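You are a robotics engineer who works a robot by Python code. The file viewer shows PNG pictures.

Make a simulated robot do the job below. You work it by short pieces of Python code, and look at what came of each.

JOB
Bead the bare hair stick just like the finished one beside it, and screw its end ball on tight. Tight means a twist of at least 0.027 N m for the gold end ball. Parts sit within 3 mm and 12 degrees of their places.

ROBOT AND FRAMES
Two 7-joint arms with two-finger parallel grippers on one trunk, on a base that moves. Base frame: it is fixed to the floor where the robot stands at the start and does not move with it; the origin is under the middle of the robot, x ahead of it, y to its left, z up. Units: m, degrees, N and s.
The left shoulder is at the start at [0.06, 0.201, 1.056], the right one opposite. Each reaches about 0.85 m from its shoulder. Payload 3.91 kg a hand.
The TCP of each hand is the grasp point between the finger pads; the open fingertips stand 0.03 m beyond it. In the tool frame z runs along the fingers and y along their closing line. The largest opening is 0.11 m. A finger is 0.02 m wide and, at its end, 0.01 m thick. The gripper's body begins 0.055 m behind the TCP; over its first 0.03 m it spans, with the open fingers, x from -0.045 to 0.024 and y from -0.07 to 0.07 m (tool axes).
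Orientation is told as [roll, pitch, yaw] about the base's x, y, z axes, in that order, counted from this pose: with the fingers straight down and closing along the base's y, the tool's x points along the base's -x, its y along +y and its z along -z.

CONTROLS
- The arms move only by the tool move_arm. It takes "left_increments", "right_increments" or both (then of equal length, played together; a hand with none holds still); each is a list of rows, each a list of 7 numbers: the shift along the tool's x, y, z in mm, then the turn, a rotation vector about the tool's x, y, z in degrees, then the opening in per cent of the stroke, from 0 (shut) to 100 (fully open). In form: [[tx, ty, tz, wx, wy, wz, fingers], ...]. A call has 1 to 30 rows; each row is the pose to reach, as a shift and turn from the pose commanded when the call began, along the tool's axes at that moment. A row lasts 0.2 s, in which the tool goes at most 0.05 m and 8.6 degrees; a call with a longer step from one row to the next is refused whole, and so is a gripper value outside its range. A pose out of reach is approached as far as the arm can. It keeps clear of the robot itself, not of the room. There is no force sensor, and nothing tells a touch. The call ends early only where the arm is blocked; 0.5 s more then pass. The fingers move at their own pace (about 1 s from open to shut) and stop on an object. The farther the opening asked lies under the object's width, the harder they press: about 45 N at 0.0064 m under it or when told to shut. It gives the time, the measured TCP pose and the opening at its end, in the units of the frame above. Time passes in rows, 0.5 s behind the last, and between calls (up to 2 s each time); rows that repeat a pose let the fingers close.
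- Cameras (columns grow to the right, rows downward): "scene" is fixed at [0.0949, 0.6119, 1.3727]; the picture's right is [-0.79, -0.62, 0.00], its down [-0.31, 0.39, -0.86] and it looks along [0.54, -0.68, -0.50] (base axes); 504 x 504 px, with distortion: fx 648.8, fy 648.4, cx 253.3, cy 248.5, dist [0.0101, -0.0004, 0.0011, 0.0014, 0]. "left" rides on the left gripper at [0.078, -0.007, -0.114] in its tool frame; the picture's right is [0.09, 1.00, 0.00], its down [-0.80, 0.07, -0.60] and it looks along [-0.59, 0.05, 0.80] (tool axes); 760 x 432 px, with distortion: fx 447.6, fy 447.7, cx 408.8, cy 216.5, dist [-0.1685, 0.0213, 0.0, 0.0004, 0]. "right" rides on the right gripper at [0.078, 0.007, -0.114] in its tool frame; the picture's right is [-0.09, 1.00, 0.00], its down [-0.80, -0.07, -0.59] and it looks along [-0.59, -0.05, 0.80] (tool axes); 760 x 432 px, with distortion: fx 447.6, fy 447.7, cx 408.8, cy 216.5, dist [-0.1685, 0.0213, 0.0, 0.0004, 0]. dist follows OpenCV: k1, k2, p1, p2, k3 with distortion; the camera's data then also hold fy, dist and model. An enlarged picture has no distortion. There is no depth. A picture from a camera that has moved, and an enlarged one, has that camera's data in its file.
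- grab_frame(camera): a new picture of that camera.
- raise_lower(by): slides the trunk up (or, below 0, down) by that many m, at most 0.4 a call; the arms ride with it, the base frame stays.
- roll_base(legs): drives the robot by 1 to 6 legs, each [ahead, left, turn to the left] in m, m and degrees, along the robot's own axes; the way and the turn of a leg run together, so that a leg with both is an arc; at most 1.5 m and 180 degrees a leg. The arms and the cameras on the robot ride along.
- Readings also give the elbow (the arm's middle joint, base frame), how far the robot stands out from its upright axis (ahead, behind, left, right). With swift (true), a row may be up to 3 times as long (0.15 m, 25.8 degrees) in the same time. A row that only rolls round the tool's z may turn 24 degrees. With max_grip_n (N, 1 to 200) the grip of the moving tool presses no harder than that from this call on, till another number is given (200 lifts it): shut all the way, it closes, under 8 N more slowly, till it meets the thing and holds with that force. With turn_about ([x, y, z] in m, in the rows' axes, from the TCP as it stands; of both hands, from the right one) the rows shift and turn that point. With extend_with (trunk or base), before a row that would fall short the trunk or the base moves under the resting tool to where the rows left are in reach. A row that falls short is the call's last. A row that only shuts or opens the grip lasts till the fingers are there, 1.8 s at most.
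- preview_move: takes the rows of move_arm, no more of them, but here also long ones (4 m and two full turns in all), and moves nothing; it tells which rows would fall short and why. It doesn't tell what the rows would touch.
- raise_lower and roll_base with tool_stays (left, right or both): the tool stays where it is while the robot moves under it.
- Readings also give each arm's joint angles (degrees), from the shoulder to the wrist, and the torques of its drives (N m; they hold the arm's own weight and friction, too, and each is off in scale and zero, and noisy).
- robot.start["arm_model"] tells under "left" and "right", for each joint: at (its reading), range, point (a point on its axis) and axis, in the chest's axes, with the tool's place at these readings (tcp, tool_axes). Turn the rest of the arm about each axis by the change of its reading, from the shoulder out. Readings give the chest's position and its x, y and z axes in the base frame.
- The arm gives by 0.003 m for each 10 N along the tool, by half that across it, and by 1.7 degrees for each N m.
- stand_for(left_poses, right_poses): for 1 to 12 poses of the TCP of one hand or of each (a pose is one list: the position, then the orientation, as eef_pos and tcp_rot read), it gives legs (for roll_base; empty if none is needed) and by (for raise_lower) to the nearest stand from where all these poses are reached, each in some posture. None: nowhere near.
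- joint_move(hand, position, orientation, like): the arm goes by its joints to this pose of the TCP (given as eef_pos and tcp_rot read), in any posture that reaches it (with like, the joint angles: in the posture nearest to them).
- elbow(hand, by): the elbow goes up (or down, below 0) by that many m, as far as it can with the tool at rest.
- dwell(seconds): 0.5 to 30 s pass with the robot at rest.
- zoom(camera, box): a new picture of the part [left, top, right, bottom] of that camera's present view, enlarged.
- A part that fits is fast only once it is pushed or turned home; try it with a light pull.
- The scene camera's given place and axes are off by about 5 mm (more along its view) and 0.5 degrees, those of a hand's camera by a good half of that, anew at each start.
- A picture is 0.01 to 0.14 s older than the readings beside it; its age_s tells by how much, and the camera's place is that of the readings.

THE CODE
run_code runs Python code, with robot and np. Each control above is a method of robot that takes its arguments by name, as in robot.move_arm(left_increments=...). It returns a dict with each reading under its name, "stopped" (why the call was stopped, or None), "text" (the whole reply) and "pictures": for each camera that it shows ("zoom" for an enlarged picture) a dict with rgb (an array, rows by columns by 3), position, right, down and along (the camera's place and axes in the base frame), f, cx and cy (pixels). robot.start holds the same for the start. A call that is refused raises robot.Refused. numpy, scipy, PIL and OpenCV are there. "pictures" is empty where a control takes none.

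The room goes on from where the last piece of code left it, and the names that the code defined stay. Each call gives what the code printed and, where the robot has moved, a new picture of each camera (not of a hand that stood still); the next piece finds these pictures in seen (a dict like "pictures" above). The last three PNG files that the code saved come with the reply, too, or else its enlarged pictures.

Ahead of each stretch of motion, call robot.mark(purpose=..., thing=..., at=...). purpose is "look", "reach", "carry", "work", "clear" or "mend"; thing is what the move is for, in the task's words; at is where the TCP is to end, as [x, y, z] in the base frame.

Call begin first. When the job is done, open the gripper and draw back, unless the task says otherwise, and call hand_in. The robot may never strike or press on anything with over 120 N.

Request:
begin()

```text
The code runs in /workdir/runs/start0.
clock: 0.0
left_eef_pos: [0.4407, 0.1812, 1.0962]
left_tcp_rot: [0.0, 0.1, 0.0]
left_finger_gap: 0.11
left_joint angles: [-14.7, 16.7, 0.7, 91.9, -20.0, 77.7, 20.8]
left_joint torques: [-3.22, -9.86, 2.21, -5.95, 0.09, -0.1, 0.09]
left_elbow: [0.1542, 0.2891, 1.3684]
right_eef_pos: [0.4269, -0.1286, 1.1624]
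right_tcp_rot: [0.1, 0.0, 0.0]
right_finger_gap: 0.1099
right_joint angles: [-58.4, 21.3, -44.8, 83.6, -4.5, 86.2, 15.4]
right_joint torques: [-3.48, -5.72, 0.53, -6.13, 0.02, 0.06, 0.06]
right_elbow: [0.1259, -0.2108, 1.392]
trunk travel left (down, up): [-0.5, 0.09]
robot x, y, heading: [-0.001, -0.0028, -0.2]
stands out: [0.489, 0.287, 0.359, 0.297]
chest position: [0.0011, 0.001, 1.0563]
chest axes: [[1.0, 0.0, -0.0016], [0.0, 1.0, -0.0002], [0.0016, 0.0002, 1.0]]
at 0 s; pictures: scene, right, left
```

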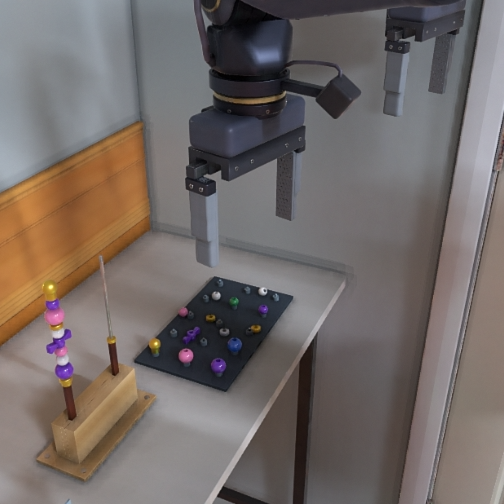

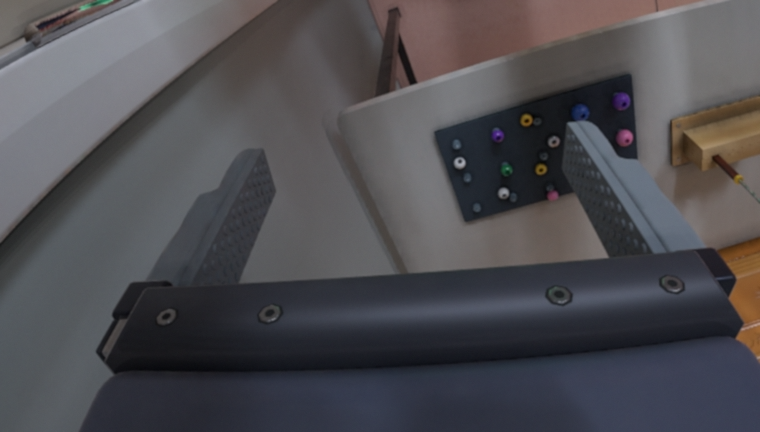

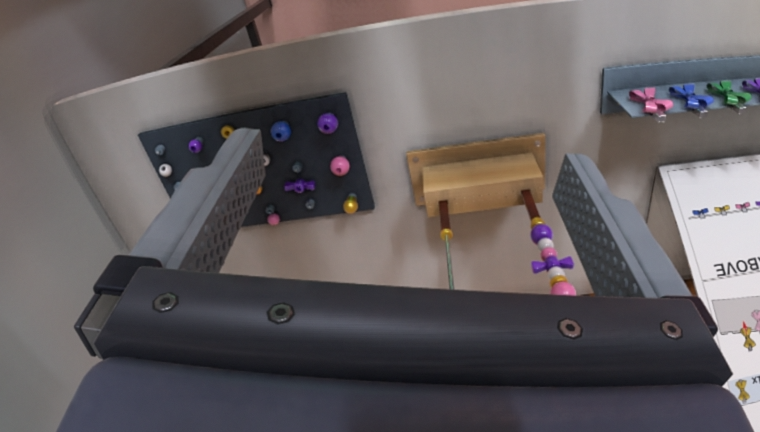

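```python
from PIL import Image
import cv2, json
print(robot.start.keys())
for k,v in robot.start['pictures'].items():
    print(k,{a:(b if a!='rgb' else b.shape) for a,b in v.items()})
print(robot.start['arm_model'])
Z={}
def zoom(cam,box,name=None):
    r=robot.zoom(camera=cam,box=box)
    p=r['pictures']['zoom']
    if name:
        Z[name]=p
        Image.fromarray(p['rgb']).save(name+'.png')
    return p
p=zoom('scene',[0,260,150,410],'s_sticks')
print({a:(b if a!='rgb' else b.shape) for a,b in p.items()})
p=zoom('scene',[130,250,300,420],'s_mat')
p=zoom('scene',[15,270,99,354],'s_top')
```

```text
dict_keys(['stopped', 'text', 'clock', 'left_eef_pos', 'left_tcp_rot', 'left_finger_gap', 'left_joint angles', 'left_joint torques', 'left_elbow', 'right_eef_pos', 'right_tcp_rot', 'right_finger_gap', 'right_joint angles', 'right_joint torques', 'right_elbow', 'trunk travel left (down, up)', 'robot x, y, heading', 'stands out', 'chest position', 'chest axes', 'pictures', 'arm_model'])
scene {'position': array([0.0949, 0.6119, 1.3727]), 'right': array([-0.7854, -0.619 ,  0.    ]), 'down': array([-0.3111,  0.3947, -0.8645]), 'along': array([ 0.5352, -0.679 , -0.5026]), 'f': 648.8, 'cx': 253.3, 'cy': 248.5, 'fy': 648.4, 'dist': array([ 0.0101, -0.0004,  0.0011,  0.0014,  0.    ]), 'model': 'radial', 'age_s': 0.113, 'rgb': (504, 504, 3)}
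right {'position': array([ 0.3495, -0.1223,  1.2749]), 'right': array([8.760e-02, 9.962e-01, 2.000e-04]), 'down': array([ 0.8013, -0.0706,  0.5941]), 'along': array([ 0.5918, -0.0519, -0.8044]), 'f': 447.6, 'cx': 408.8, 'cy': 216.5, 'fy': 447.7, 'dist': array([-0.1685,  0.0213,  0.    ,  0.0004,  0.    ]), 'model': 'radial', 'age_s': 0.12, 'rgb': (432, 760, 3)}
left {'position': array([0.3625, 0.1744, 1.2111]), 'right': array([-8.96e-02,  9.96e-01,  8.00e-04]), 'down': array([0.8024, 0.0717, 0.5925]), 'along': array([ 0.59  ,  0.0538, -0.8056]), 'f': 447.6, 'cx': 408.8, 'cy': 216.5, 'fy': 447.7, 'dist': array([-0.1685,  0.0213,  0.    ,  0.0004,  0.    ]), 'model': 'radial', 'age_s': 0.126, 'rgb': (432, 760, 3)}
{'left': {'at': [-14.7, 16.68, 0.73, 91.89, -20.0, 77.7, 20.79], 'range': [[-129.0, 129.0], [-84.0, 118.0], [-147.0, 147.0], [2.0, 152.0], [-164.0, 164.0], [-115.0, 115.0], [-172.0, 172.0]], 'point': [[0.0586, 0.146, -0.1508], [0.0583, 0.2011, 0.0004], [0.0863, 0.2275, 0.0942], [0.1517, 0.289, 0.3131], [0.2429, 0.2544, 0.2921], [0.4368, 0.1808, 0.2473], [0.437, 0.1808, 0.1773]], 'axis': [[-0.0015, 0.3427, 0.9395], [0.2543, 0.9087, -0.331], [-0.2762, -0.2598, -0.9253], [0.2661, 0.9045, -0.3334], [-0.9139, 0.3467, 0.2111], [0.3549, 0.9349, 0.001], [-0.0022, -0.0002, 1.0]], 'slides': [False, False, False, False, False, False, False], 'tcp': [0.4373, 0.1808, 0.0423], 'tool_axes': [[-1.0, 0.0, -0.0022], [0.0, 1.0, 0.0002], [0.0022, 0.0002, -1.0]]}, 'right': {'at': [-58.4, 21.31, -44.81, 83.61, -4.51, 86.16, 15.39], 'range': [[-129.0, 129.0], [-84.0, 118.0], [-147.0, 147.0], [2.0, 152.0], [-164.0, 164.0], [-115.0, 115.0], [-172.0, 172.0]], 'point': [[0.0586, -0.1464, -0.1509], [0.0583, -0.2017, 0.0003], [0.0775, -0.2046, 0.0998], [0.1222, -0.2114, 0.332], [0.2182, -0.1849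, 0.3257], [0.4223, -0.1286, 0.3121], [0.4225, -0.1286, 0.2421]], 'axis': [[0.0015, 0.3431, -0.9393], [-0.852, 0.4922, 0.1784], [0.1889, -0.0289, 0.9816], [-0.2604, 0.9623, 0.0784], [0.962, 0.2655, -0.0639], [-0.266, 0.964, -0.0001], [0.0029, 0.0007, -1.0]], 'slides': [False, False, False, False, False, False, False], 'tcp': [0.4229, -0.1285, 0.1071], 'tool_axes': [[-1.0, -0.0007, -0.0029], [-0.0007, 1.0, 0.0007], [0.0029, 0.0007, -1.0]]}}
{'position': array([0.0949, 0.6119, 1.3727]), 'right': array([-0.7854, -0.619 ,  0.    ]), 'down': array([-0.3111,  0.3947, -0.8645]), 'along': array([ 0.5352, -0.679 , -0.5026]), 'f': 2180.0, 'cx': 851.0, 'cy': -38.5, 'age_s': 0.113, 'rgb': (504, 504, 3)}
at 0 s; pictures: s_sticks.png, s_mat.png, s_top.png
```

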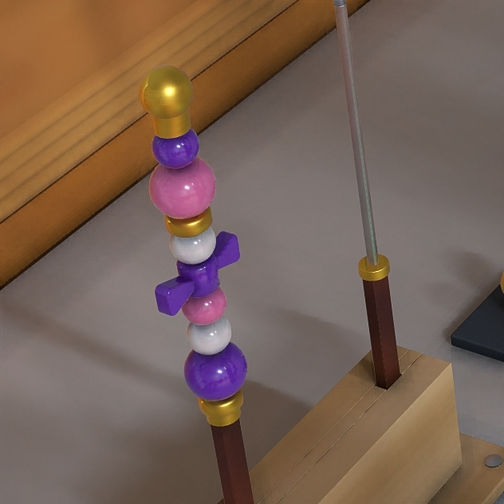

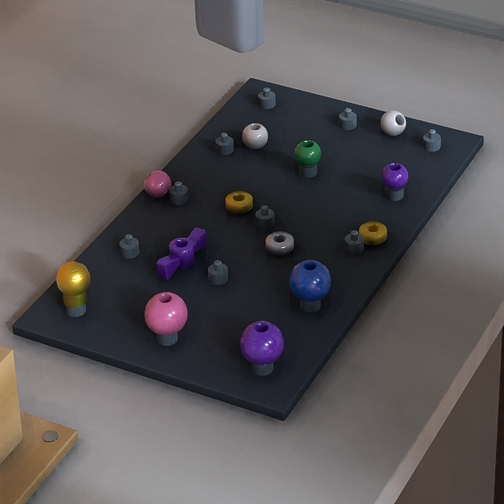

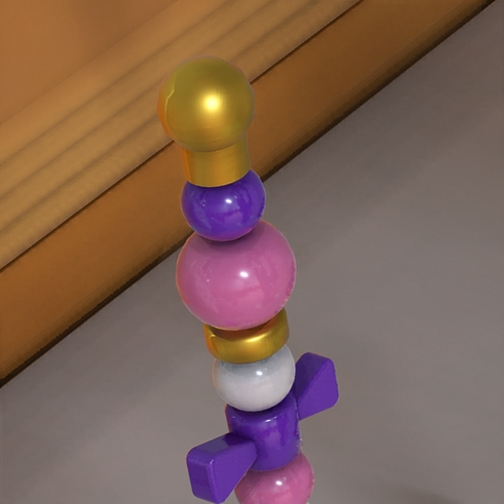

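```python
p=zoom('scene',[25,325,109,409],'s_bot')
p=zoom('scene',[140,300,224,384],'s_m1')
p=zoom('scene',[195,272,279,356],'s_m2')
```

```text
at 0 s; pictures: s_bot.png, s_m1.png, s_m2.png
```

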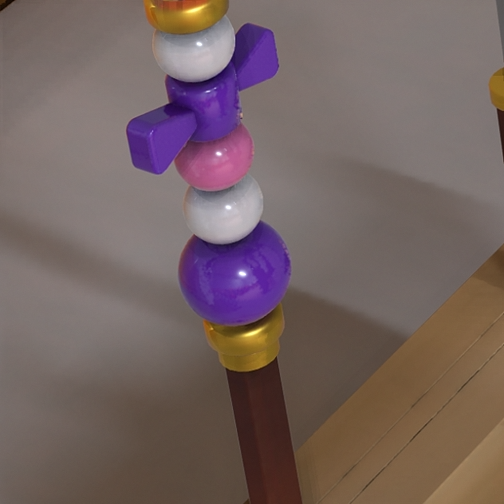

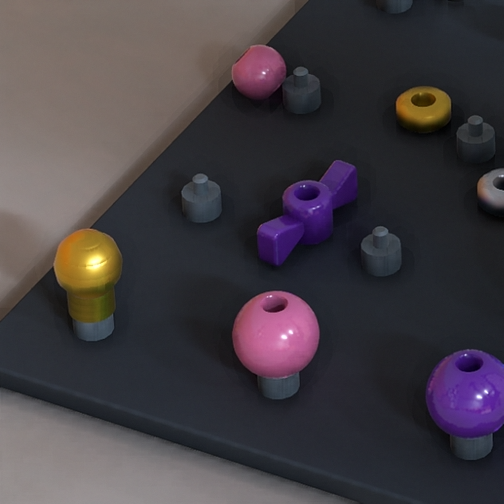

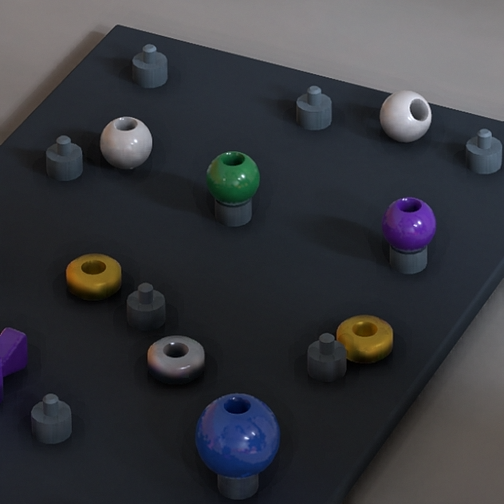

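```python
p=zoom('left',[250,100,377,227],'l_m1')
print({a:(b if a!='rgb' else b.shape) for a,b in p.items()})
p=zoom('right',[440,100,567,227],'r_m1')
p=zoom('left',[490,180,617,307],'l_st')
```

```text
{'position': array([0.3625, 0.1744, 1.2111]), 'right': array([-8.96e-02,  9.96e-01,  8.00e-04]), 'down': array([0.8024, 0.0717, 0.5925]), 'along': array([ 0.59  ,  0.0538, -0.8056]), 'f': 1479.5, 'cx': 704.3, 'cy': 398.6, 'age_s': 0.126, 'rgb': (434, 760, 3)}
at 0 s; pictures: l_m1.png, r_m1.png, l_st.png
```

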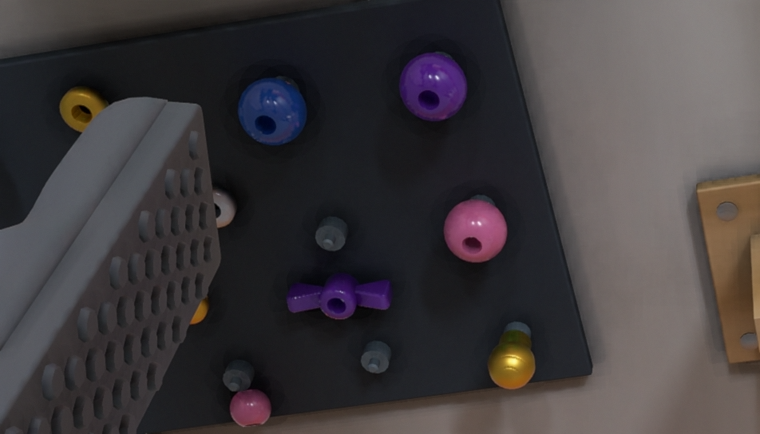

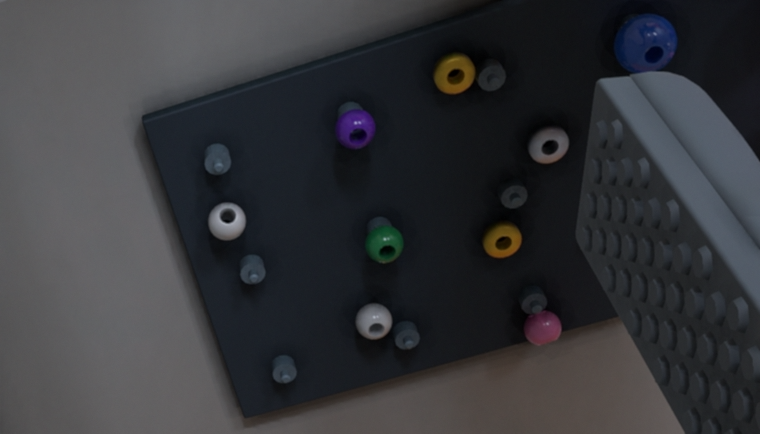

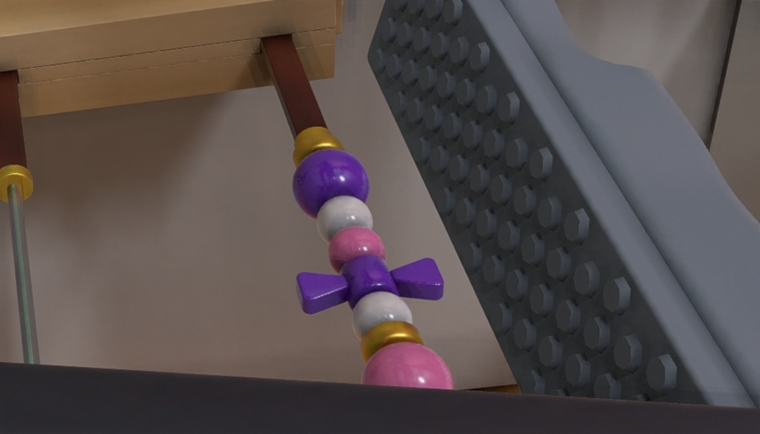

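```python
from scipy.spatial.transform import Rotation as Rot
from scipy.optimize import least_squares
np.set_printoptions(precision=4,suppress=True,linewidth=160)
def camR(p): return np.array([p['right'],p['down'],p['along']],float)
def orth(R):
    u,s,vt=np.linalg.svd(R); return u@vt
def proj(p,X):
    X=np.atleast_2d(np.array(X,float))
    c=(X-p['position'])@orth(camR(p)).T
    x=c[:,0]/c[:,2];y=c[:,1]/c[:,2]
    if 'dist' in p and p['dist'] is not None:
        k1,k2,p1,p2,k3=p['dist'];r2=x*x+y*y
        d=1+k1*r2+k2*r2**2+k3*r2**3
        x,y=x*d+2*p1*x*y+p2*(r2+2*x*x),y*d+p1*(r2+2*y*y)+2*p2*x*y
    return np.stack([p['f']*x+p['cx'],p.get('fy',p['f'])*y+p['cy']],1).squeeze()
def nray(p,uv):
    K=np.array([[p['f'],0,p['cx']],[0,p.get('fy',p['f']),p['cy']],[0,0,1]])
    d=np.array(p['dist'],float) if 'dist' in p else np.zeros(5)
    n=cv2.undistortPointsIter(np.array(uv,float).reshape(-1,1,2),K,d,None,None,(cv2.TERM_CRITERIA_COUNT|cv2.TERM_CRITERIA_EPS,100,1e-10)).reshape(-1,2)
    v=np.c_[n,np.ones(len(n))]
    return (v/np.linalg.norm(v,axis=1,keepdims=True)).squeeze()
def ray(p,uv): return nray(p,uv)@orth(camR(p))
def tri(obs):
    A=np.zeros((3,3));b=np.zeros(3)
    for p,uv in obs:
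        d=ray(p,uv);M=np.eye(3)-np.outer(d,d);A+=M;b+=M@p['position']
    X=np.linalg.solve(A,b)
    res=[np.linalg.norm(np.cross(X-p['position'],ray(p,uv)))*1000 for p,uv in obs]
    return X,np.array(res)
def onz(p,uv,z):
    d=ray(p,uv);return p['position']+d*(z-p['position'][2])/d[2]
S0=robot.start['pictures']
print('purple big',tri([(Z['s_mat'],(262,343)),(Z['l_m1'],(433,87)),(S0['right'],(622,101))]))
print('pink big',tri([(Z['s_mat'],(166,313)),(Z['l_m1'],(475,231)),(S0['right'],(625,138))]))
print('blue big',tri([(Z['s_mat'],(310,281)),(Z['l_m1'],(272,111)),(Z['r_m1'],(645,44))]))
print('pink sm',tri([(Z['s_mat'],(157,183)),(Z['l_m1'],(250,408)),(Z['r_m1'],(543,328))]))
print('gold ball',tri([(Z['s_mat'],(73,278)),(Z['l_m1'],(511,366))]))
print('bow',tri([(Z['s_m1'],(307,191)),(Z['l_m1'],(338,303))]))
print('white1',tri([(Z['s_m2'],(126,142)),(Z['r_m1'],(374,321))]))
print('white2',tri([(Z['s_m2'],(405,116)),(Z['r_m1'],(227,221))]))
print('gold1',tri([(Z['s_m2'],(93,267)),(Z['r_m1'],(503,242))]))
print('gold2',tri([(Z['s_m2'],(365,328)),(Z['r_m1'],(455,76)),(Z['l_m1'],(82,111))]))
print('purple sm',tri([(Z['s_m2'],(409,224)),(Z['r_m1'],(355,129))]))
print('collar',tri([(Z['s_sticks'],(373,264)),(Z['l_st'],(13,181))]))
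p=zoom('scene',[60,240,144,324],'s_tip')
p=zoom('scene',[70,310,154,394],'s_col')
p=zoom('right',[633,130,760,202],'r_col')
```

```text
purple big (array([0.5553, 0.1092, 0.7961]), array([3.5218, 2.3983, 1.1735]))
pink big (array([0.6038, 0.1213, 0.7967]), array([3.577 , 2.4765, 1.3615]))
blue big (array([0.5682, 0.0599, 0.7948]), array([3.9288, 2.3841, 1.6147]))
pink sm (array([0.6881, 0.0402, 0.7881]), array([4.1504, 2.8969, 1.5911]))
gold ball (array([0.6496, 0.1349, 0.8036]), array([3.0778, 3.0778]))
bow (array([0.6348, 0.0767, 0.7959]), array([2.9171, 2.9171]))
white1 (array([ 0.6779, -0.027 ,  0.7863]), array([3.4236, 3.4236]))
white2 (array([ 0.628 , -0.0838,  0.7854]), array([3.7209, 3.7209]))
gold1 (array([0.647 , 0.0206, 0.7859]), array([2.8413, 2.8413]))
gold2 (array([ 0.5785, -0.0018,  0.7852]), array([4.0947, 1.9642, 2.2142]))
purple sm (array([ 0.5914, -0.038 ,  0.7913]), array([3.459, 3.459]))
collar (array([0.6134, 0.2317, 0.8887]), array([1.5428, 1.5428]))
at 0 s; pictures: s_tip.png, s_col.png, r_col.png
```

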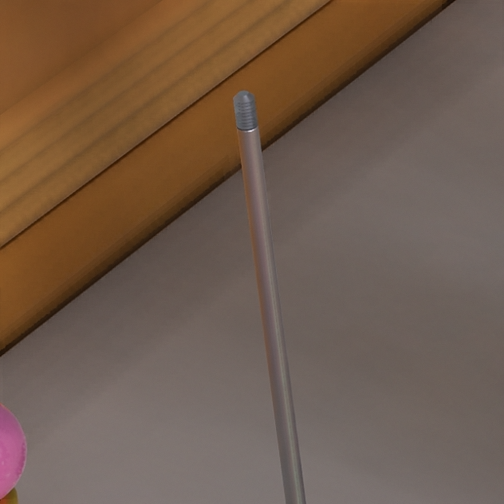

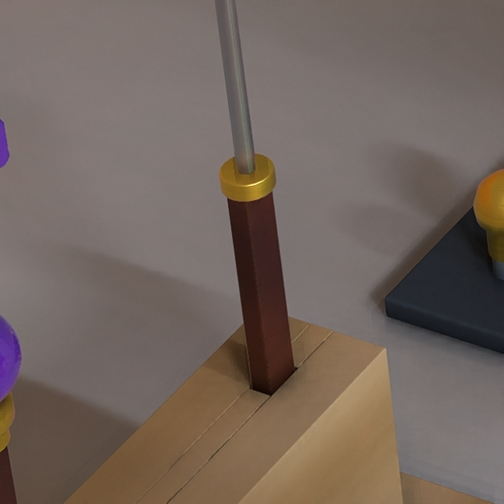

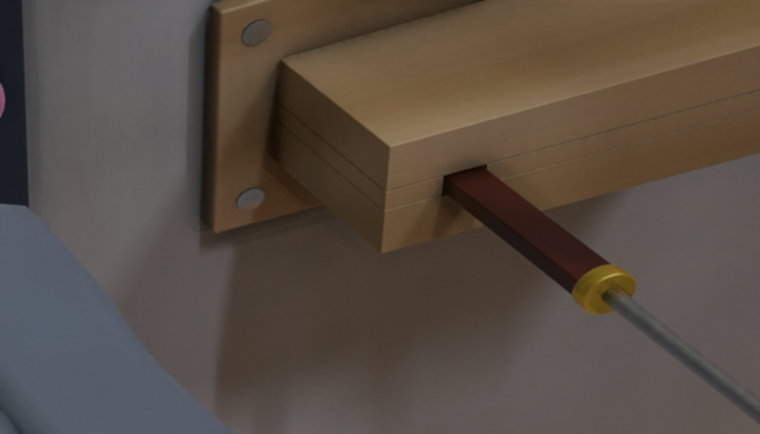

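```python
def zat(cam,uv,k=6):
    if cam=='scene':
        h=252/k; W,H=504,504; hw,hh=h,h
    else:
        hw,hh=380/k,216/k; W,H=760,432
    u=min(max(uv[0],hw),W-hw); v=min(max(uv[1],hh),H-hh)
    r=robot.zoom(camera=cam,box=[int(round(u-hw)),int(round(v-hh)),int(round(u+hw)),int(round(v+hh))])
    return r['pictures']['zoom']
def crop(p,uv,half=60,scale=4,gamma=1.0):
    M=np.array([[scale,0,(half-uv[0])*scale],[0,scale,(half-uv[1])*scale]],float)
    im=cv2.warpAffine(p['rgb'],M,(int(2*half*scale),int(2*half*scale)),flags=cv2.INTER_CUBIC)
    if gamma!=1: im=(255*(im/255.)**gamma).astype(np.uint8)
    return im
def save(name,im): Image.fromarray(np.ascontiguousarray(im)).save(name+'.png')
P0=dict(pinkS=[0.6881,0.0402,0.7881],white1=[0.6779,-0.027,0.7863],white2=[0.628,-0.0838,0.7854],gold1=[0.647,0.0206,0.7859],gold2=[0.5785,-0.0018,0.7852],purpS=[0.5914,-0.038,0.7913],purpB=[0.5553,0.1092,0.7961],pinkB=[0.6038,0.1213,0.7967],blueB=[0.5682,0.0599,0.7948],ball=[0.6496,0.1349,0.8036],bow=[0.6348,0.0767,0.7959])
ZZ={}
for n in ['pinkS','white2','white1']:
    row=[]
    for cam in ['scene','left','right']:
        p=zat(cam,proj(S0[cam],P0[n])); ZZ[n,cam]=p
        uv=proj(p,P0[n]); print(n,cam,uv,p['f'])
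        row.append(crop(p,uv,80,3,0.7))
    save(n,np.hstack(row))
```

```text
pinkS scene [249.4942 253.8877] 3892.7
pinkS left [390.626  219.1651] 2551.7
pinkS right [369.0042 222.3144] 2534.5
white2 scene [249.9376 251.5785] 3892.7
white2 left [402.1857 227.9016] 2192.3
white2 right [375.1738 221.7264] 2636.3
white1 scene [254.4059 253.4106] 3892.7
white1 left [395.5314 216.7318] 2414.3
white1 right [373.0028 217.5803] 2620.8
at 0 s; pictures: pinkS.png, white2.png, white1.png
```

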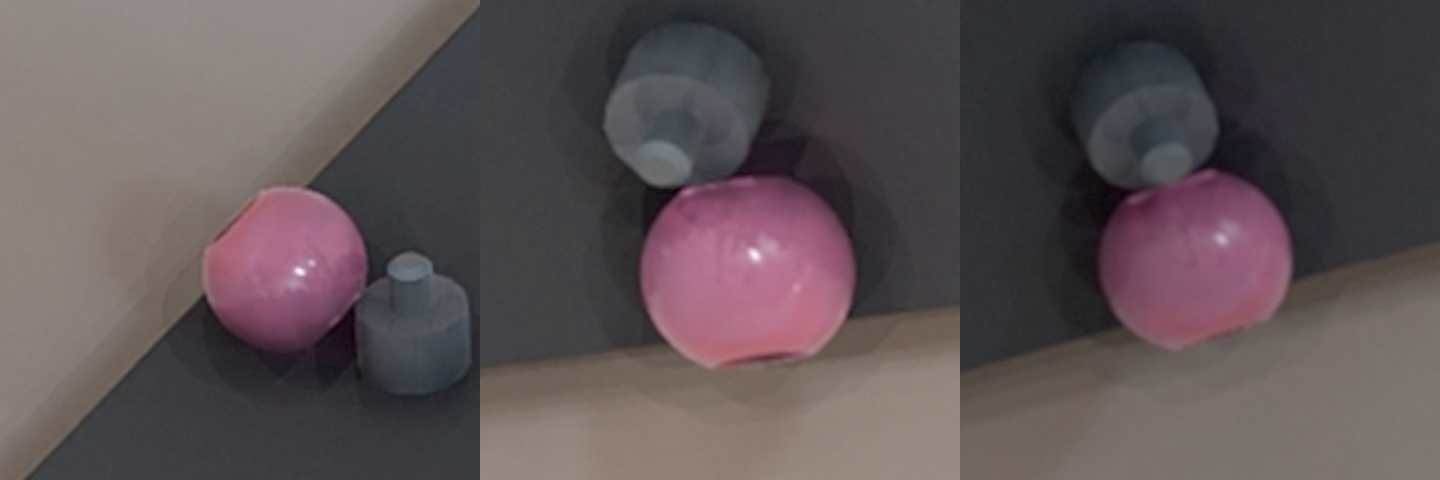

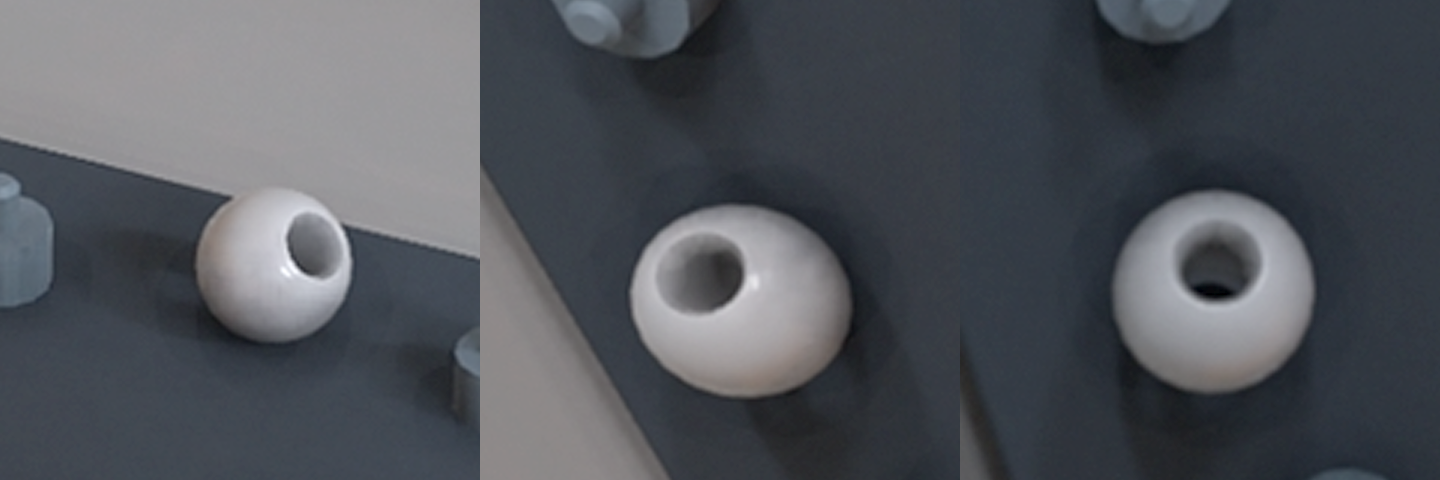

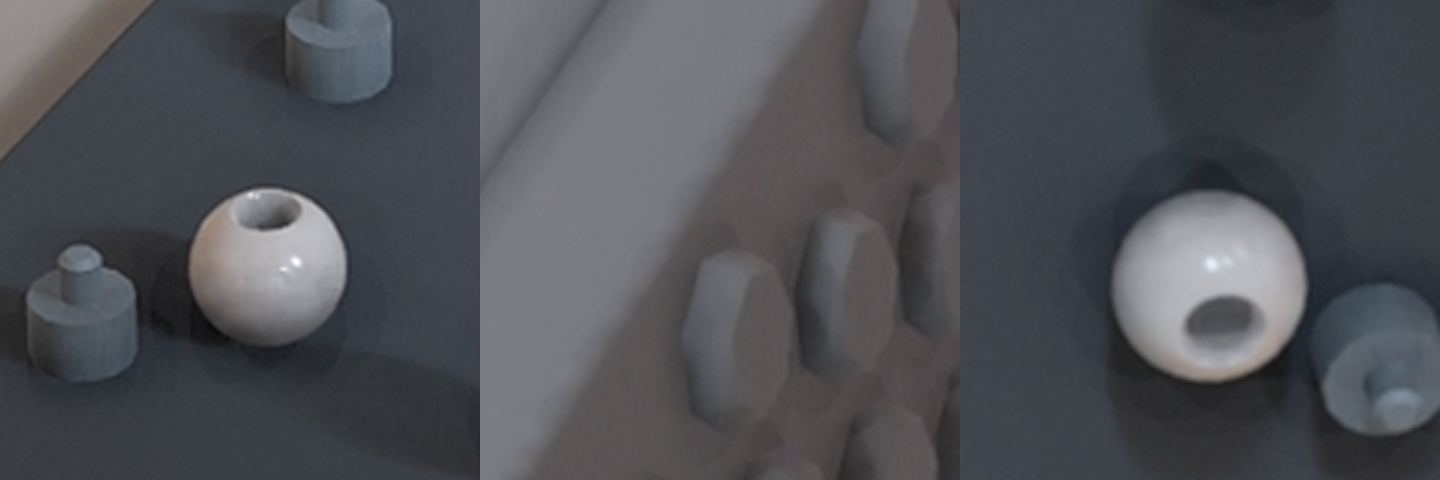

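```python
from scipy.ndimage import map_coordinates, gaussian_filter
def cproj(p,c):
    c=np.atleast_2d(c)
    return np.stack([p['f']*c[:,0]/c[:,2]+p['cx'],p['f']*c[:,1]/c[:,2]+p['cy']],1)
def basis(d):
    a=np.cross(d,[0,1,0.]) if abs(d[1])<0.9 else np.cross(d,[1,0,0.]); a/=np.linalg.norm(a); return a,np.cross(d,a)
def samp(img,uv):
    return np.stack([map_coordinates(img[...,k],[uv[...,1],uv[...,0]],order=1,mode='nearest') for k in range(3)],-1)
def fit_sphere(p,uv,rpx,rng=(0.35,0.15,0.08),mask=None,sig=0.8,fixr=False):
    # p: zoom picture (no distortion). returns unit dir (camera axes), angular radius, edge pts, rms px
    img=gaussian_filter(p['rgb'].astype(float)**0.7,(sig,sig,0))
    d=nray(p,uv); al=rpx/p['f']*d[2]
    th=np.linspace(0,2*np.pi,120,endpoint=False)
    for w in rng:
        a,b=basis(d); s=np.linspace(1-w,1+w,61)*al
        e=np.cos(th)[:,None]*a+np.sin(th)[:,None]*b
        R=np.cos(s)[None,:,None]*d+np.sin(s)[None,:,None]*e[:,None,:]
        U=cproj(p,R.reshape(-1,3)).reshape(len(th),len(s),2)
        g=np.linalg.norm(np.gradient(samp(img,U),axis=1),axis=2)
        j=g.argmax(1); ok=(j>1)&(j<59)
        pts=R[np.arange(len(th)),j]; pu=U[np.arange(len(th)),j]
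        if mask is not None: ok&=mask(pu,cproj(p,d)[0])
        pts=pts[ok];pu=pu[ok]
        al0=al
        def f(x):
            dd=d+x[0]*a+x[1]*b;dd/=np.linalg.norm(dd)
            return (np.arccos(np.clip(pts@dd,-1,1))-(al0 if fixr else x[2]))*p['f']
        r=least_squares(f,[0,0,al],loss='cauchy',f_scale=0.6,x_scale=1/p['f'])
        d=d+r.x[0]*a+r.x[1]*b;d/=np.linalg.norm(d)
        if not fixr: al=r.x[2]
    res=f(np.r_[0,0,al])
    return dict(d=d,al=al,uv=cproj(p,d)[0],pts=pu,inl=(abs(res)<1).mean(),p=p)
def show_fit(F,half=None,scale=3):
    p=F['p'];d=F['d'];a,b=basis(d);th=np.linspace(0,2*np.pi,40)
    C=cproj(p,np.cos(F['al'])*d+np.sin(F['al'])*(np.cos(th)[:,None]*a+np.sin(th)[:,None]*b))
    half=half or 60
    im=crop(p,F['uv'],half,scale,0.7).copy()
    for c in C: cv2.circle(im,tuple(np.round((c-F['uv']+half)*scale).astype(int)),1,(0,255,0),-1)
    return im
def sheet(ims,n):
    ims=list(ims)
    while len(ims)%n: ims.append(np.zeros_like(ims[0]))
    return np.vstack([np.hstack(ims[i:i+n]) for i in range(0,len(ims),n)])
P0['green']=tri([(Z['s_m2'],(233,177)),(Z['r_m1'],(384,244))])[0]
RAD=dict(pinkS=.0066,white1=.0066,white2=.0066,purpS=.0066,green=.0066,purpB=.0097,pinkB=.0097,blueB=.0097,ball=.008)
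vis=dict(pinkS='slr',white1='sr',white2='slr',purpS='slr',green='sr',purpB='slr',pinkB='slr',blueB='slr',ball='sl')
off={'scene':np.array([7.5,9]),'left':np.array([-7,9]),'right':np.array([-3,10])}
F0={};ims=[]
cn={'s':'scene','l':'left','r':'right'}
for n in RAD:
    for c in vis[n]:
        cam=cn[c]; p=zat(cam,proj(S0[cam],P0[n])); uv=proj(p,P0[n])+off[cam]
        dist=np.linalg.norm(P0[n]-p['position'])
        F=fit_sphere(p,uv,RAD[n]/dist*p['f']/nray(p,uv)[2],rng=(0.45,0.3,0.15,0.08)); F0[n,cam]=F
        print(n,cam,F['uv']-uv,round(np.sin(F['al'])*dist*2000,2),round(F['inl'],2))
        ims.append(show_fit(F,70,1.5))
save('fits',sheet(ims,6))
```

```text
pinkS scene [7.083  0.2551] 13.89 0.81
pinkS left [16.181   2.0669] 14.0 0.8
pinkS right [ 1.1696 -3.2032] 14.02 0.85
white1 scene [ 1.5955 -0.1246] 13.93 1.0
white1 right [5.8582 5.2173] 14.01 1.0
white2 scene [ 3.5934 -0.8298] 13.88 0.98
white2 left [14.0562 11.2806] 14.06 1.0
white2 right [7.2163 7.2043] 14.02 1.0
purpS scene [ 2.9777 -0.7535] 13.96 0.81
purpS left [15.6663 10.8804] 14.08 0.85
purpS right [7.9259 5.7273] 13.95 0.99
green scene [1.841  0.0465] 13.97 0.85
green right [ 3.1461 -2.2655] 16.93 0.51
purpB scene [ 5.951  -1.9947] 19.94 0.88
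purpB left [12.8649  3.1162] 20.1 0.92
purpB right [-1.7464 -3.2519] 19.99 0.92
pinkB scene [ 5.581  -0.7893] 19.94 0.97
pinkB left [15.8492  2.0937] 20.03 1.0
pinkB right [-2.0074 -4.2333] 20.03 0.98
blueB scene [ 6.7846 -2.1046] 19.93 0.85
blueB left [14.2236  3.8734] 20.14 0.97
blueB right [ 3.9601 -2.9643] 20.04 0.86
ball scene [3.0027 0.0731] 15.86 0.84
ball left [11.1914  5.2975] 15.95 0.87
at 0 s; pictures: fits.png
```

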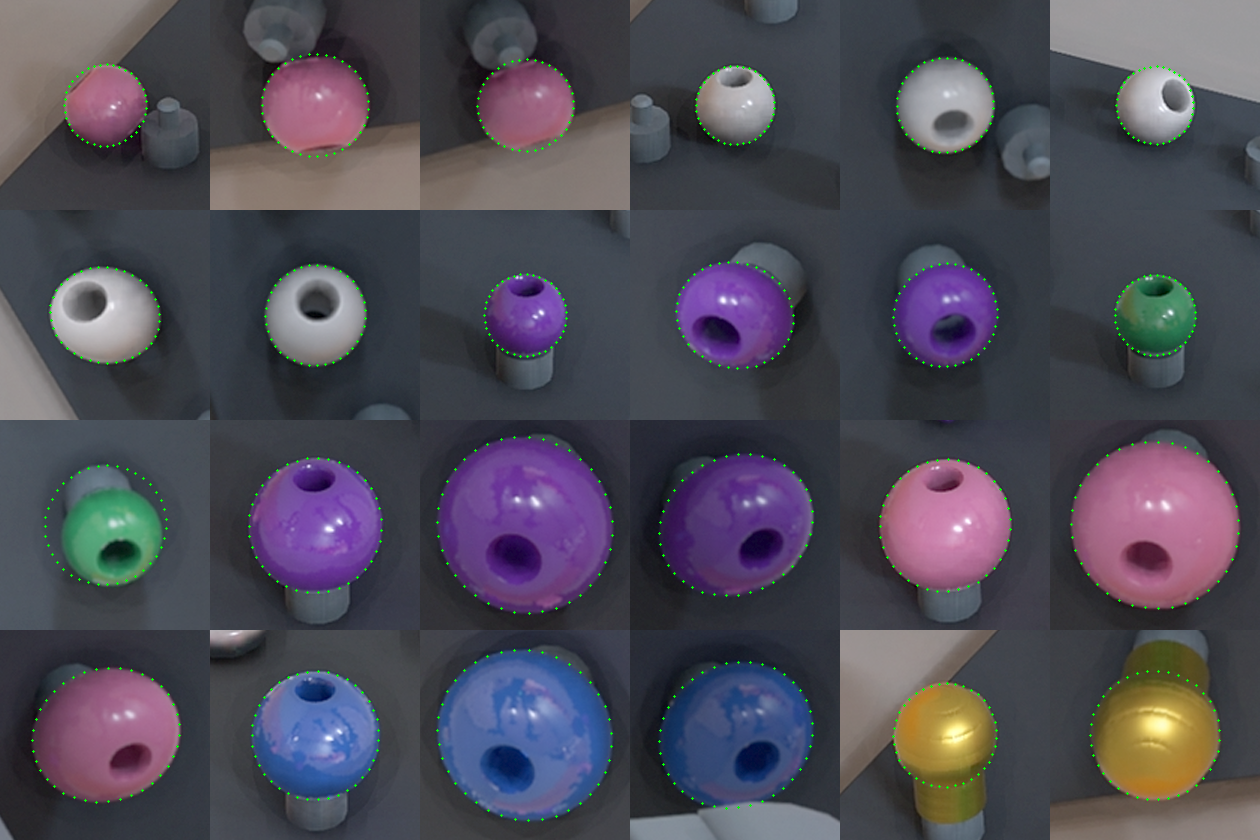

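```python
del F0['green','right']
p=zat('right',proj(S0['right'],P0['green'])); uv=proj(p,P0['green'])+[5,12]
F0['green','right']=fit_sphere(p,uv,33,rng=(0.2,0.15,0.08)); print(F0['green','right']['inl'],F0['green','right']['al'])
# finished stick
ims=[]
def conv(pa,uv,pb): return cproj(pb,nray(pa,uv))[0]
for n,src,uv,r in [('f_purpB','s_bot',(235,272),56),('f_w1','s_bot',(224,207),39),('f_pink','s_bot',(215,153),39),('f_w2','s_bot',(194,45),41),('f_w2','s_top',(254,371),41),('f_pinkB','s_top',(236,273),60),('f_purpS','s_top',(223,200),42),('f_ball','s_top',(207,104),48)]:
    F=fit_sphere(Z[src],uv,r,rng=(0.15,0.1,0.06));F0[n,'scene']=F;ims.append(show_fit(F,70,1.5));print(n,F['uv'],F['al'],F['inl'])
for n,uv,r in [('f_purpB',(331,187),38),('f_w1',(344,222),28),('f_pink',(356,253),28),('f_w2',(382,318),30)]:
    p=zat('left',proj(S0['left'],S0['left']['position']+ray(Z['l_st'],uv)))
    F=fit_sphere(p,conv(Z['l_st'],uv,p),r*p['f']/Z['l_st']['f'],rng=(0.15,0.1,0.06));F0[n,'left']=F;ims.append(show_fit(F,105,1));print(n,F['uv'],F['al'],F['inl'])
save('fits',sheet(ims,6))
```

```text
0.8916666666666667 0.01218782631144409
f_purpB [234.3944 270.4129] 0.013154703604276313 0.8407079646017699
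f_w1 [222.7269 204.5118] 0.0093726859841514 0.8440366972477065
f_pink [213.4243 152.1219] 0.009287579527992095 0.8125
f_w2 [193.3592  41.6897] 0.009722714703369112 0.7927927927927928
f_w2 [253.4017 370.8439] 0.009732810371028553 0.8217821782178217
f_pinkB [235.6517 271.8004] 0.01415162342305079 0.8727272727272727
f_purpS [223.0973 200.306 ] 0.009819994750781791 0.7327586206896551
f_ball [206.3114 104.7325] 0.011500768197583226 0.8888888888888888
f_purpB [368.8969 213.5391] 0.023873712362768335 0.7894736842105263
f_w1 [369.0807 212.1824] 0.01727684739150789 0.6846846846846847
f_pink [370.9413 212.6274] 0.017582333565460063 0.7850467289719626
f_w2 [367.7594 211.198 ] 0.0182317227028704 0.7142857142857143
at 0 s; pictures: fits.png
```

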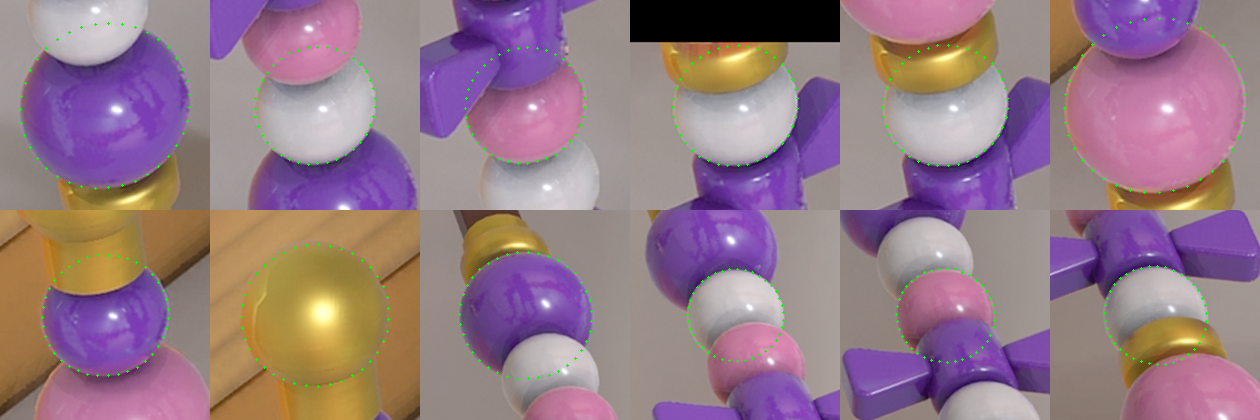

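```python
RAD=dict(pinkS=.007,white1=.007,white2=.007,purpS=.007,green=.007,purpB=.010,pinkB=.010,blueB=.010,ball=.008,
 f_purpB=.01,f_w1=.007,f_pink=.007,f_w2=.007,f_pinkB=.01,f_purpS=.007,f_ball=.008)
CORR={c:np.zeros(6) for c in ['scene','left','right']}
def cpose(p,cam,corr=None):
    x=CORR[cam] if corr is None else corr
    R0=orth(camR(p)); return p['position']+R0.T@x[:3], Rot.from_rotvec(x[3:]).as_matrix()@R0
def fix(p,cam):
    q=dict(p);pos,R=cpose(p,cam);q['position']=pos;q['right'],q['down'],q['along']=R;return q
names=[n for n in RAD if not n.startswith('f_')]
fn=[n for n in RAD if n.startswith('f_')]
def unpack(x):
    C={c:x[6*i:6*i+6] for i,c in enumerate(['scene','left','right'])}
    X={n:x[18+3*i:21+3*i] for i,n in enumerate(names)}
    k=18+3*len(names)
    for i,n in enumerate(fn): X[n]=np.r_[x[k],x[k+1],x[k+2+i]]
    return C,X
def resid(x):
    C,X=unpack(x);r=[]
    for (n,cam),F in F0.items():
        pos,R=cpose(F['p'],cam,C[cam]); v=R@(X[n]-pos);D=np.linalg.norm(v);v/=D
        a,b=basis(F['d']); s=0.6/F['p']['f']*(2 if n.startswith('f_') else 1)
        r+=[v@a/s,v@b/s,(np.arcsin(RAD[n]/D)-F['al'])*F['p']['f']/0.3]
    r+=list(C['scene']/np.array([.004,.004,.007,.007,.007,.007]))
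    for c in ['left','right']: r+=list(C[c]/np.array([.0025,.0025,.003,.005,.005,.005]))
    r+=[(X['purpB'][2]-X['pinkB'][2])/1e-4,(X['purpB'][2]-X['blueB'][2])/1e-4,(X['purpS'][2]-X['green'][2])/1e-4,(X['white2'][2]-X['pinkS'][2])/2e-4,(X['purpB'][2]-X['purpS'][2]-0.0032)/3e-4]
    return np.array(r)
x0=np.r_[np.zeros(18),np.concatenate([P0[n] for n in names]),0.6,0.31,np.linspace(0.9,1.0,len(fn))]
r=least_squares(resid,x0,x_scale=1e-3,loss='soft_l1')
C,X0=unpack(r.x);print(np.sqrt(np.mean(r.fun**2)))
for c in C: print(c,C[c][:3]*1000,np.degrees(C[c][3:]))
for n in X0: print(n,X0[n])
CORR=C
SF={c:fix(S0[c],c) for c in S0}
ZF={k:fix(v,{'s':'scene','l':'left','r':'right'}[k[0]]) for k,v in Z.items()}
col,res=tri([(ZF['s_col'],(247,171)),(ZF['l_st'],(14,184)),(ZF['r_col'],(608,293))]);print('collar top',col,res)
d=ray(ZF['s_tip'],(244,91));o=ZF['s_tip']['position']
t=((col[:2]-o[:2])@d[:2])/(d[:2]@d[:2]);print('tip',o+t*d)
zt=0.776
print('table corner',tri([(SF['scene'],(346,279)),(SF['right'],(339,116)),(SF['left'],(52,104))]))
for uv in [(207,503),(280,385),(150,232),(0,347)]: print(uv,onz(SF['scene'],uv,zt))
for uv in [(600,0),(300,42)]: print(uv,onz(SF['left'],uv,zt))
print('mat',[onz(ZF['s_mat'],uv,0.78) for uv in [(13,327),(285,413),(483,137),(251,79)]])
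```

```text
0.5756640938836052
scene [-2.6964  1.8415 -5.7221] [-0.3943  0.2722  0.5621]
left [-0.9265 -0.2461 -0.1522] [ 0.1394 -0.0747 -0.1326]
right [-0.2945  0.2252 -0.3762] [ 0.0449 -0.1723 -0.1879]
pinkS [0.6912 0.0417 0.7888]
white1 [ 0.6823 -0.0248  0.788 ]
white2 [ 0.6314 -0.0816  0.7888]
purpS [ 0.5946 -0.0357  0.7943]
green [ 0.6434 -0.0234  0.7943]
purpB [0.5577 0.1103 0.7972]
pinkB [0.6066 0.1228 0.7972]
blueB [0.5701 0.0615 0.7972]
ball [0.6555 0.1352 0.8012]
f_purpB [0.5998 0.3153 0.9021]
f_w1 [0.5998 0.3153 0.9176]
f_pink [0.5998 0.3153 0.9297]
f_w2 [0.5998 0.3153 0.9543]
f_pinkB [0.5998 0.3153 0.9759]
f_purpS [0.5998 0.3153 0.9909]
f_ball [0.5998 0.3153 1.0105]
collar top [0.6202 0.2329 0.8859] [0.4443 0.3461 0.1541]
tip [0.6202 0.2329 1.0037]
table corner (array([ 0.56  , -0.2244,  0.772 ]), array([0.8735, 1.7484, 1.1366]))
(207, 503) [0.4317 0.2725 0.776 ]
(280, 385) [0.4834 0.0688 0.776 ]
(150, 232) [ 0.9401 -0.1223  0.776 ]
(0, 347) [0.8497 0.2614 0.776 ]
(600, 0) [0.4136 0.3608 0.776 ]
(300, 42) [0.4829 0.0801 0.776 ]
mat [array([0.6713, 0.1613, 0.78  ]), array([0.5314, 0.1247, 0.78  ]), array([ 0.5922, -0.1124,  0.78  ]), array([ 0.731 , -0.0761,  0.78  ])]
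at 0 s; pictures: none, as the robot has not moved
```

```python
def fit_hole(F,R,a0,rh=0.003,rng=(0.4,0.2,0.12),fixr=False,sig=0.8):
    # a0: axis in camera axes, pointing to the visible hole. returns axis(cam), rim radius
    p=F['p'];Cc=F['d']*R/np.sin(F['al']);a=np.array(a0,float);a/=np.linalg.norm(a)
    img=gaussian_filter(p['rgb'].astype(float)**0.7,(sig,sig,0))
    th=np.linspace(0,2*np.pi,72,endpoint=False);be=np.arcsin(rh/R)
    for w in rng:
        u,v=basis(a);s=np.linspace(1-w,1+w,41)*be
        e=np.cos(th)[:,None]*u+np.sin(th)[:,None]*v
        N=np.cos(s)[None,:,None]*a+np.sin(s)[None,:,None]*e[:,None,:]
        U=cproj(p,(Cc+R*N).reshape(-1,3)).reshape(len(th),len(s),2)
        g=np.linalg.norm(np.gradient(samp(img,U),axis=1),axis=2)
        j=g.argmax(1);pts=N[np.arange(len(th)),j];ok=(j>0)&(j<40)&(pts@F['d']<-0.2);pts=pts[ok]
        b0=be
        def f(x):
            aa=a+x[0]*u+x[1]*v;aa/=np.linalg.norm(aa);return np.arccos(np.clip(pts@aa,-1,1))-(b0 if fixr else x[2])
        r=least_squares(f,[0,0,be],loss='cauchy',f_scale=0.015)
        a=a+r.x[0]*u+r.x[1]*v;a/=np.linalg.norm(a)
        if not fixr: be=r.x[2]
    return a,R*np.sin(be)
def hole_from_px(F,R,uv,rh=0.003):
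    Cc=F['d']*R/np.sin(F['al']);d=nray(F['p'],uv);h=np.sqrt(R*R-rh*rh)
    t=d@Cc;q=h*h-(Cc@Cc-t*t);t-=np.sqrt(max(q,0));a=t*d-Cc;return a/np.linalg.norm(a)
def show_hole(F,R,a,rh,half=60,scale=3):
    p=F['p'];im=show_fit(F,half,scale);Cc=F['d']*R/np.sin(F['al']);u,v=basis(a);th=np.linspace(0,2*np.pi,24)
    for sg in (1,-1):
        N=sg*a*np.sqrt(R*R-rh*rh)+rh*(np.cos(th)[:,None]*u+np.sin(th)[:,None]*v)
        for c,nn in zip(cproj(p,Cc+N),N):
            if nn@F['d']/R<0.15: cv2.circle(im,tuple(np.round((c-F['uv']+half)*scale).astype(int)),1,(255,255,0),-1)
    return im
def azel(a): return np.round([np.degrees(np.arctan2(a[1],a[0])),np.degrees(np.arccos(a[2]))],1)
ims=[]
for n,cam,a0 in [('white2','scene',[-.75,-.15,.65]),('white2','left',[-.75,-.15,.65]),('white2','right',[-.75,-.15,.65]),('white1','scene',[0,0,1]),('white1','right',[0,0,1]),('purpS','left',[0,0,1]),('purpS','right',[0,0,1]),('pinkB','left',[0,0,1]),('pinkB','right',[0,0,1]),('purpB','left',[0,0,1]),('purpB','right',[0,0,1])]:
    F=F0[n,cam];R=cpose(F['p'],cam)[1]
    a,rh=fit_hole(F,RAD[n],R@np.array(a0,float));print(n,cam,R.T@a,azel(R.T@a),round(rh*2000,2));ims.append(show_hole(F,RAD[n],a,rh,70,2))
save('fits',sheet(ims,4))
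ims=[]
az,el=np.radians(14),np.radians(62)
ap=np.array([np.cos(az)*np.sin(el),np.sin(az)*np.sin(el),np.cos(el)])
for cam in ['scene','left','right']:
    F=F0['pinkS',cam];R=cpose(F['p'],cam)[1];ims.append(show_hole(F,.007,R@ap,.003,50,5))
save('fits2',np.hstack(ims))
PEG={}
for n,src,uv in [('a','s_m1',(301,72)),('b','s_m1',(201,178)),('c','s_m1',(380,231)),('d','s_m2',(146,287)),('e','s_m2',(327,337)),('f','s_m2',(64,140)),('g','s_m2',(314,90)),('h','s_m2',(484,133)),('i','s_m2',(149,48))]:
    PEG[n]=onz(ZF[src],uv,0.7915);print(n,PEG[n])
print(tri([(ZF['s_m1'],(301,72)),(ZF['l_m1'],(233,382)),(ZF['r_m1'],(537,309))]))
print(tri([(ZF['s_m1'],(380,231)),(ZF['l_m1'],(328,243))]))
print('gold1',tri([(ZF['s_m2'],(93,267)),(ZF['r_m1'],(503,243))]))
print('gold2',tri([(ZF['s_m2'],(365,328)),(ZF['r_m1'],(455,77)),(ZF['l_m1'],(82,112))]))
print('bow',tri([(ZF['s_m1'],(307,191)),(ZF['l_m1'],(338,303))]))
```

```text
white2 scene [-0.7482  0.0538  0.6612] [175.9  48.6] 5.96
white2 left [-0.7463  0.0256  0.6651] [178.   48.3] 6.06
white2 right [-0.7608  0.0101  0.6489] [179.2  49.5] 5.8
white1 scene [-0.0199  0.0322  0.9993] [121.7   2.2] 6.26
white1 right [ 0.0105 -0.0082  0.9999] [-37.9   0.8] 6.45
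purpS left [ 0.0026 -0.0044  1.    ] [-59.7   0.3] 6.3
purpS right [-0.053  -0.0142  0.9985] [-165.     3.1] 6.01
pinkB left [-0.016   0.0012  0.9999] [175.9   0.9] 6.28
pinkB right [-0.0386 -0.0244  0.999 ] [-147.7    2.6] 5.85
purpB left [-0.0246  0.0102  0.9996] [157.4   1.5] 6.1
purpB right [-0.0325 -0.0241  0.9992] [-143.5    2.3] 5.82
a [0.6798 0.0376 0.7915]
b [0.6678 0.0859 0.7915]
c [0.6192 0.0736 0.7915]
d [0.6314 0.0246 0.7915]
e [0.5828 0.0119 0.7915]
f [ 0.6923 -0.0114  0.7915]
g [ 0.656  -0.0726  0.7915]
h [ 0.6074 -0.0852  0.7915]
i [ 0.7049 -0.0601  0.7915]
(array([0.6793, 0.0377, 0.7915]), array([0.4075, 0.9988, 0.6008]))
(array([0.6184, 0.0743, 0.7922]), array([0.1372, 0.1372]))
gold1 (array([0.651 , 0.023 , 0.7879]), array([0.01, 0.01]))
gold2 (array([ 0.5803, -0.    ,  0.7884]), array([0.1597, 0.3523, 0.4574]))
bow (array([0.6397, 0.077 , 0.7955]), array([0.3752, 0.3752]))
at 0 s; pictures: fits.png, fits2.png
```

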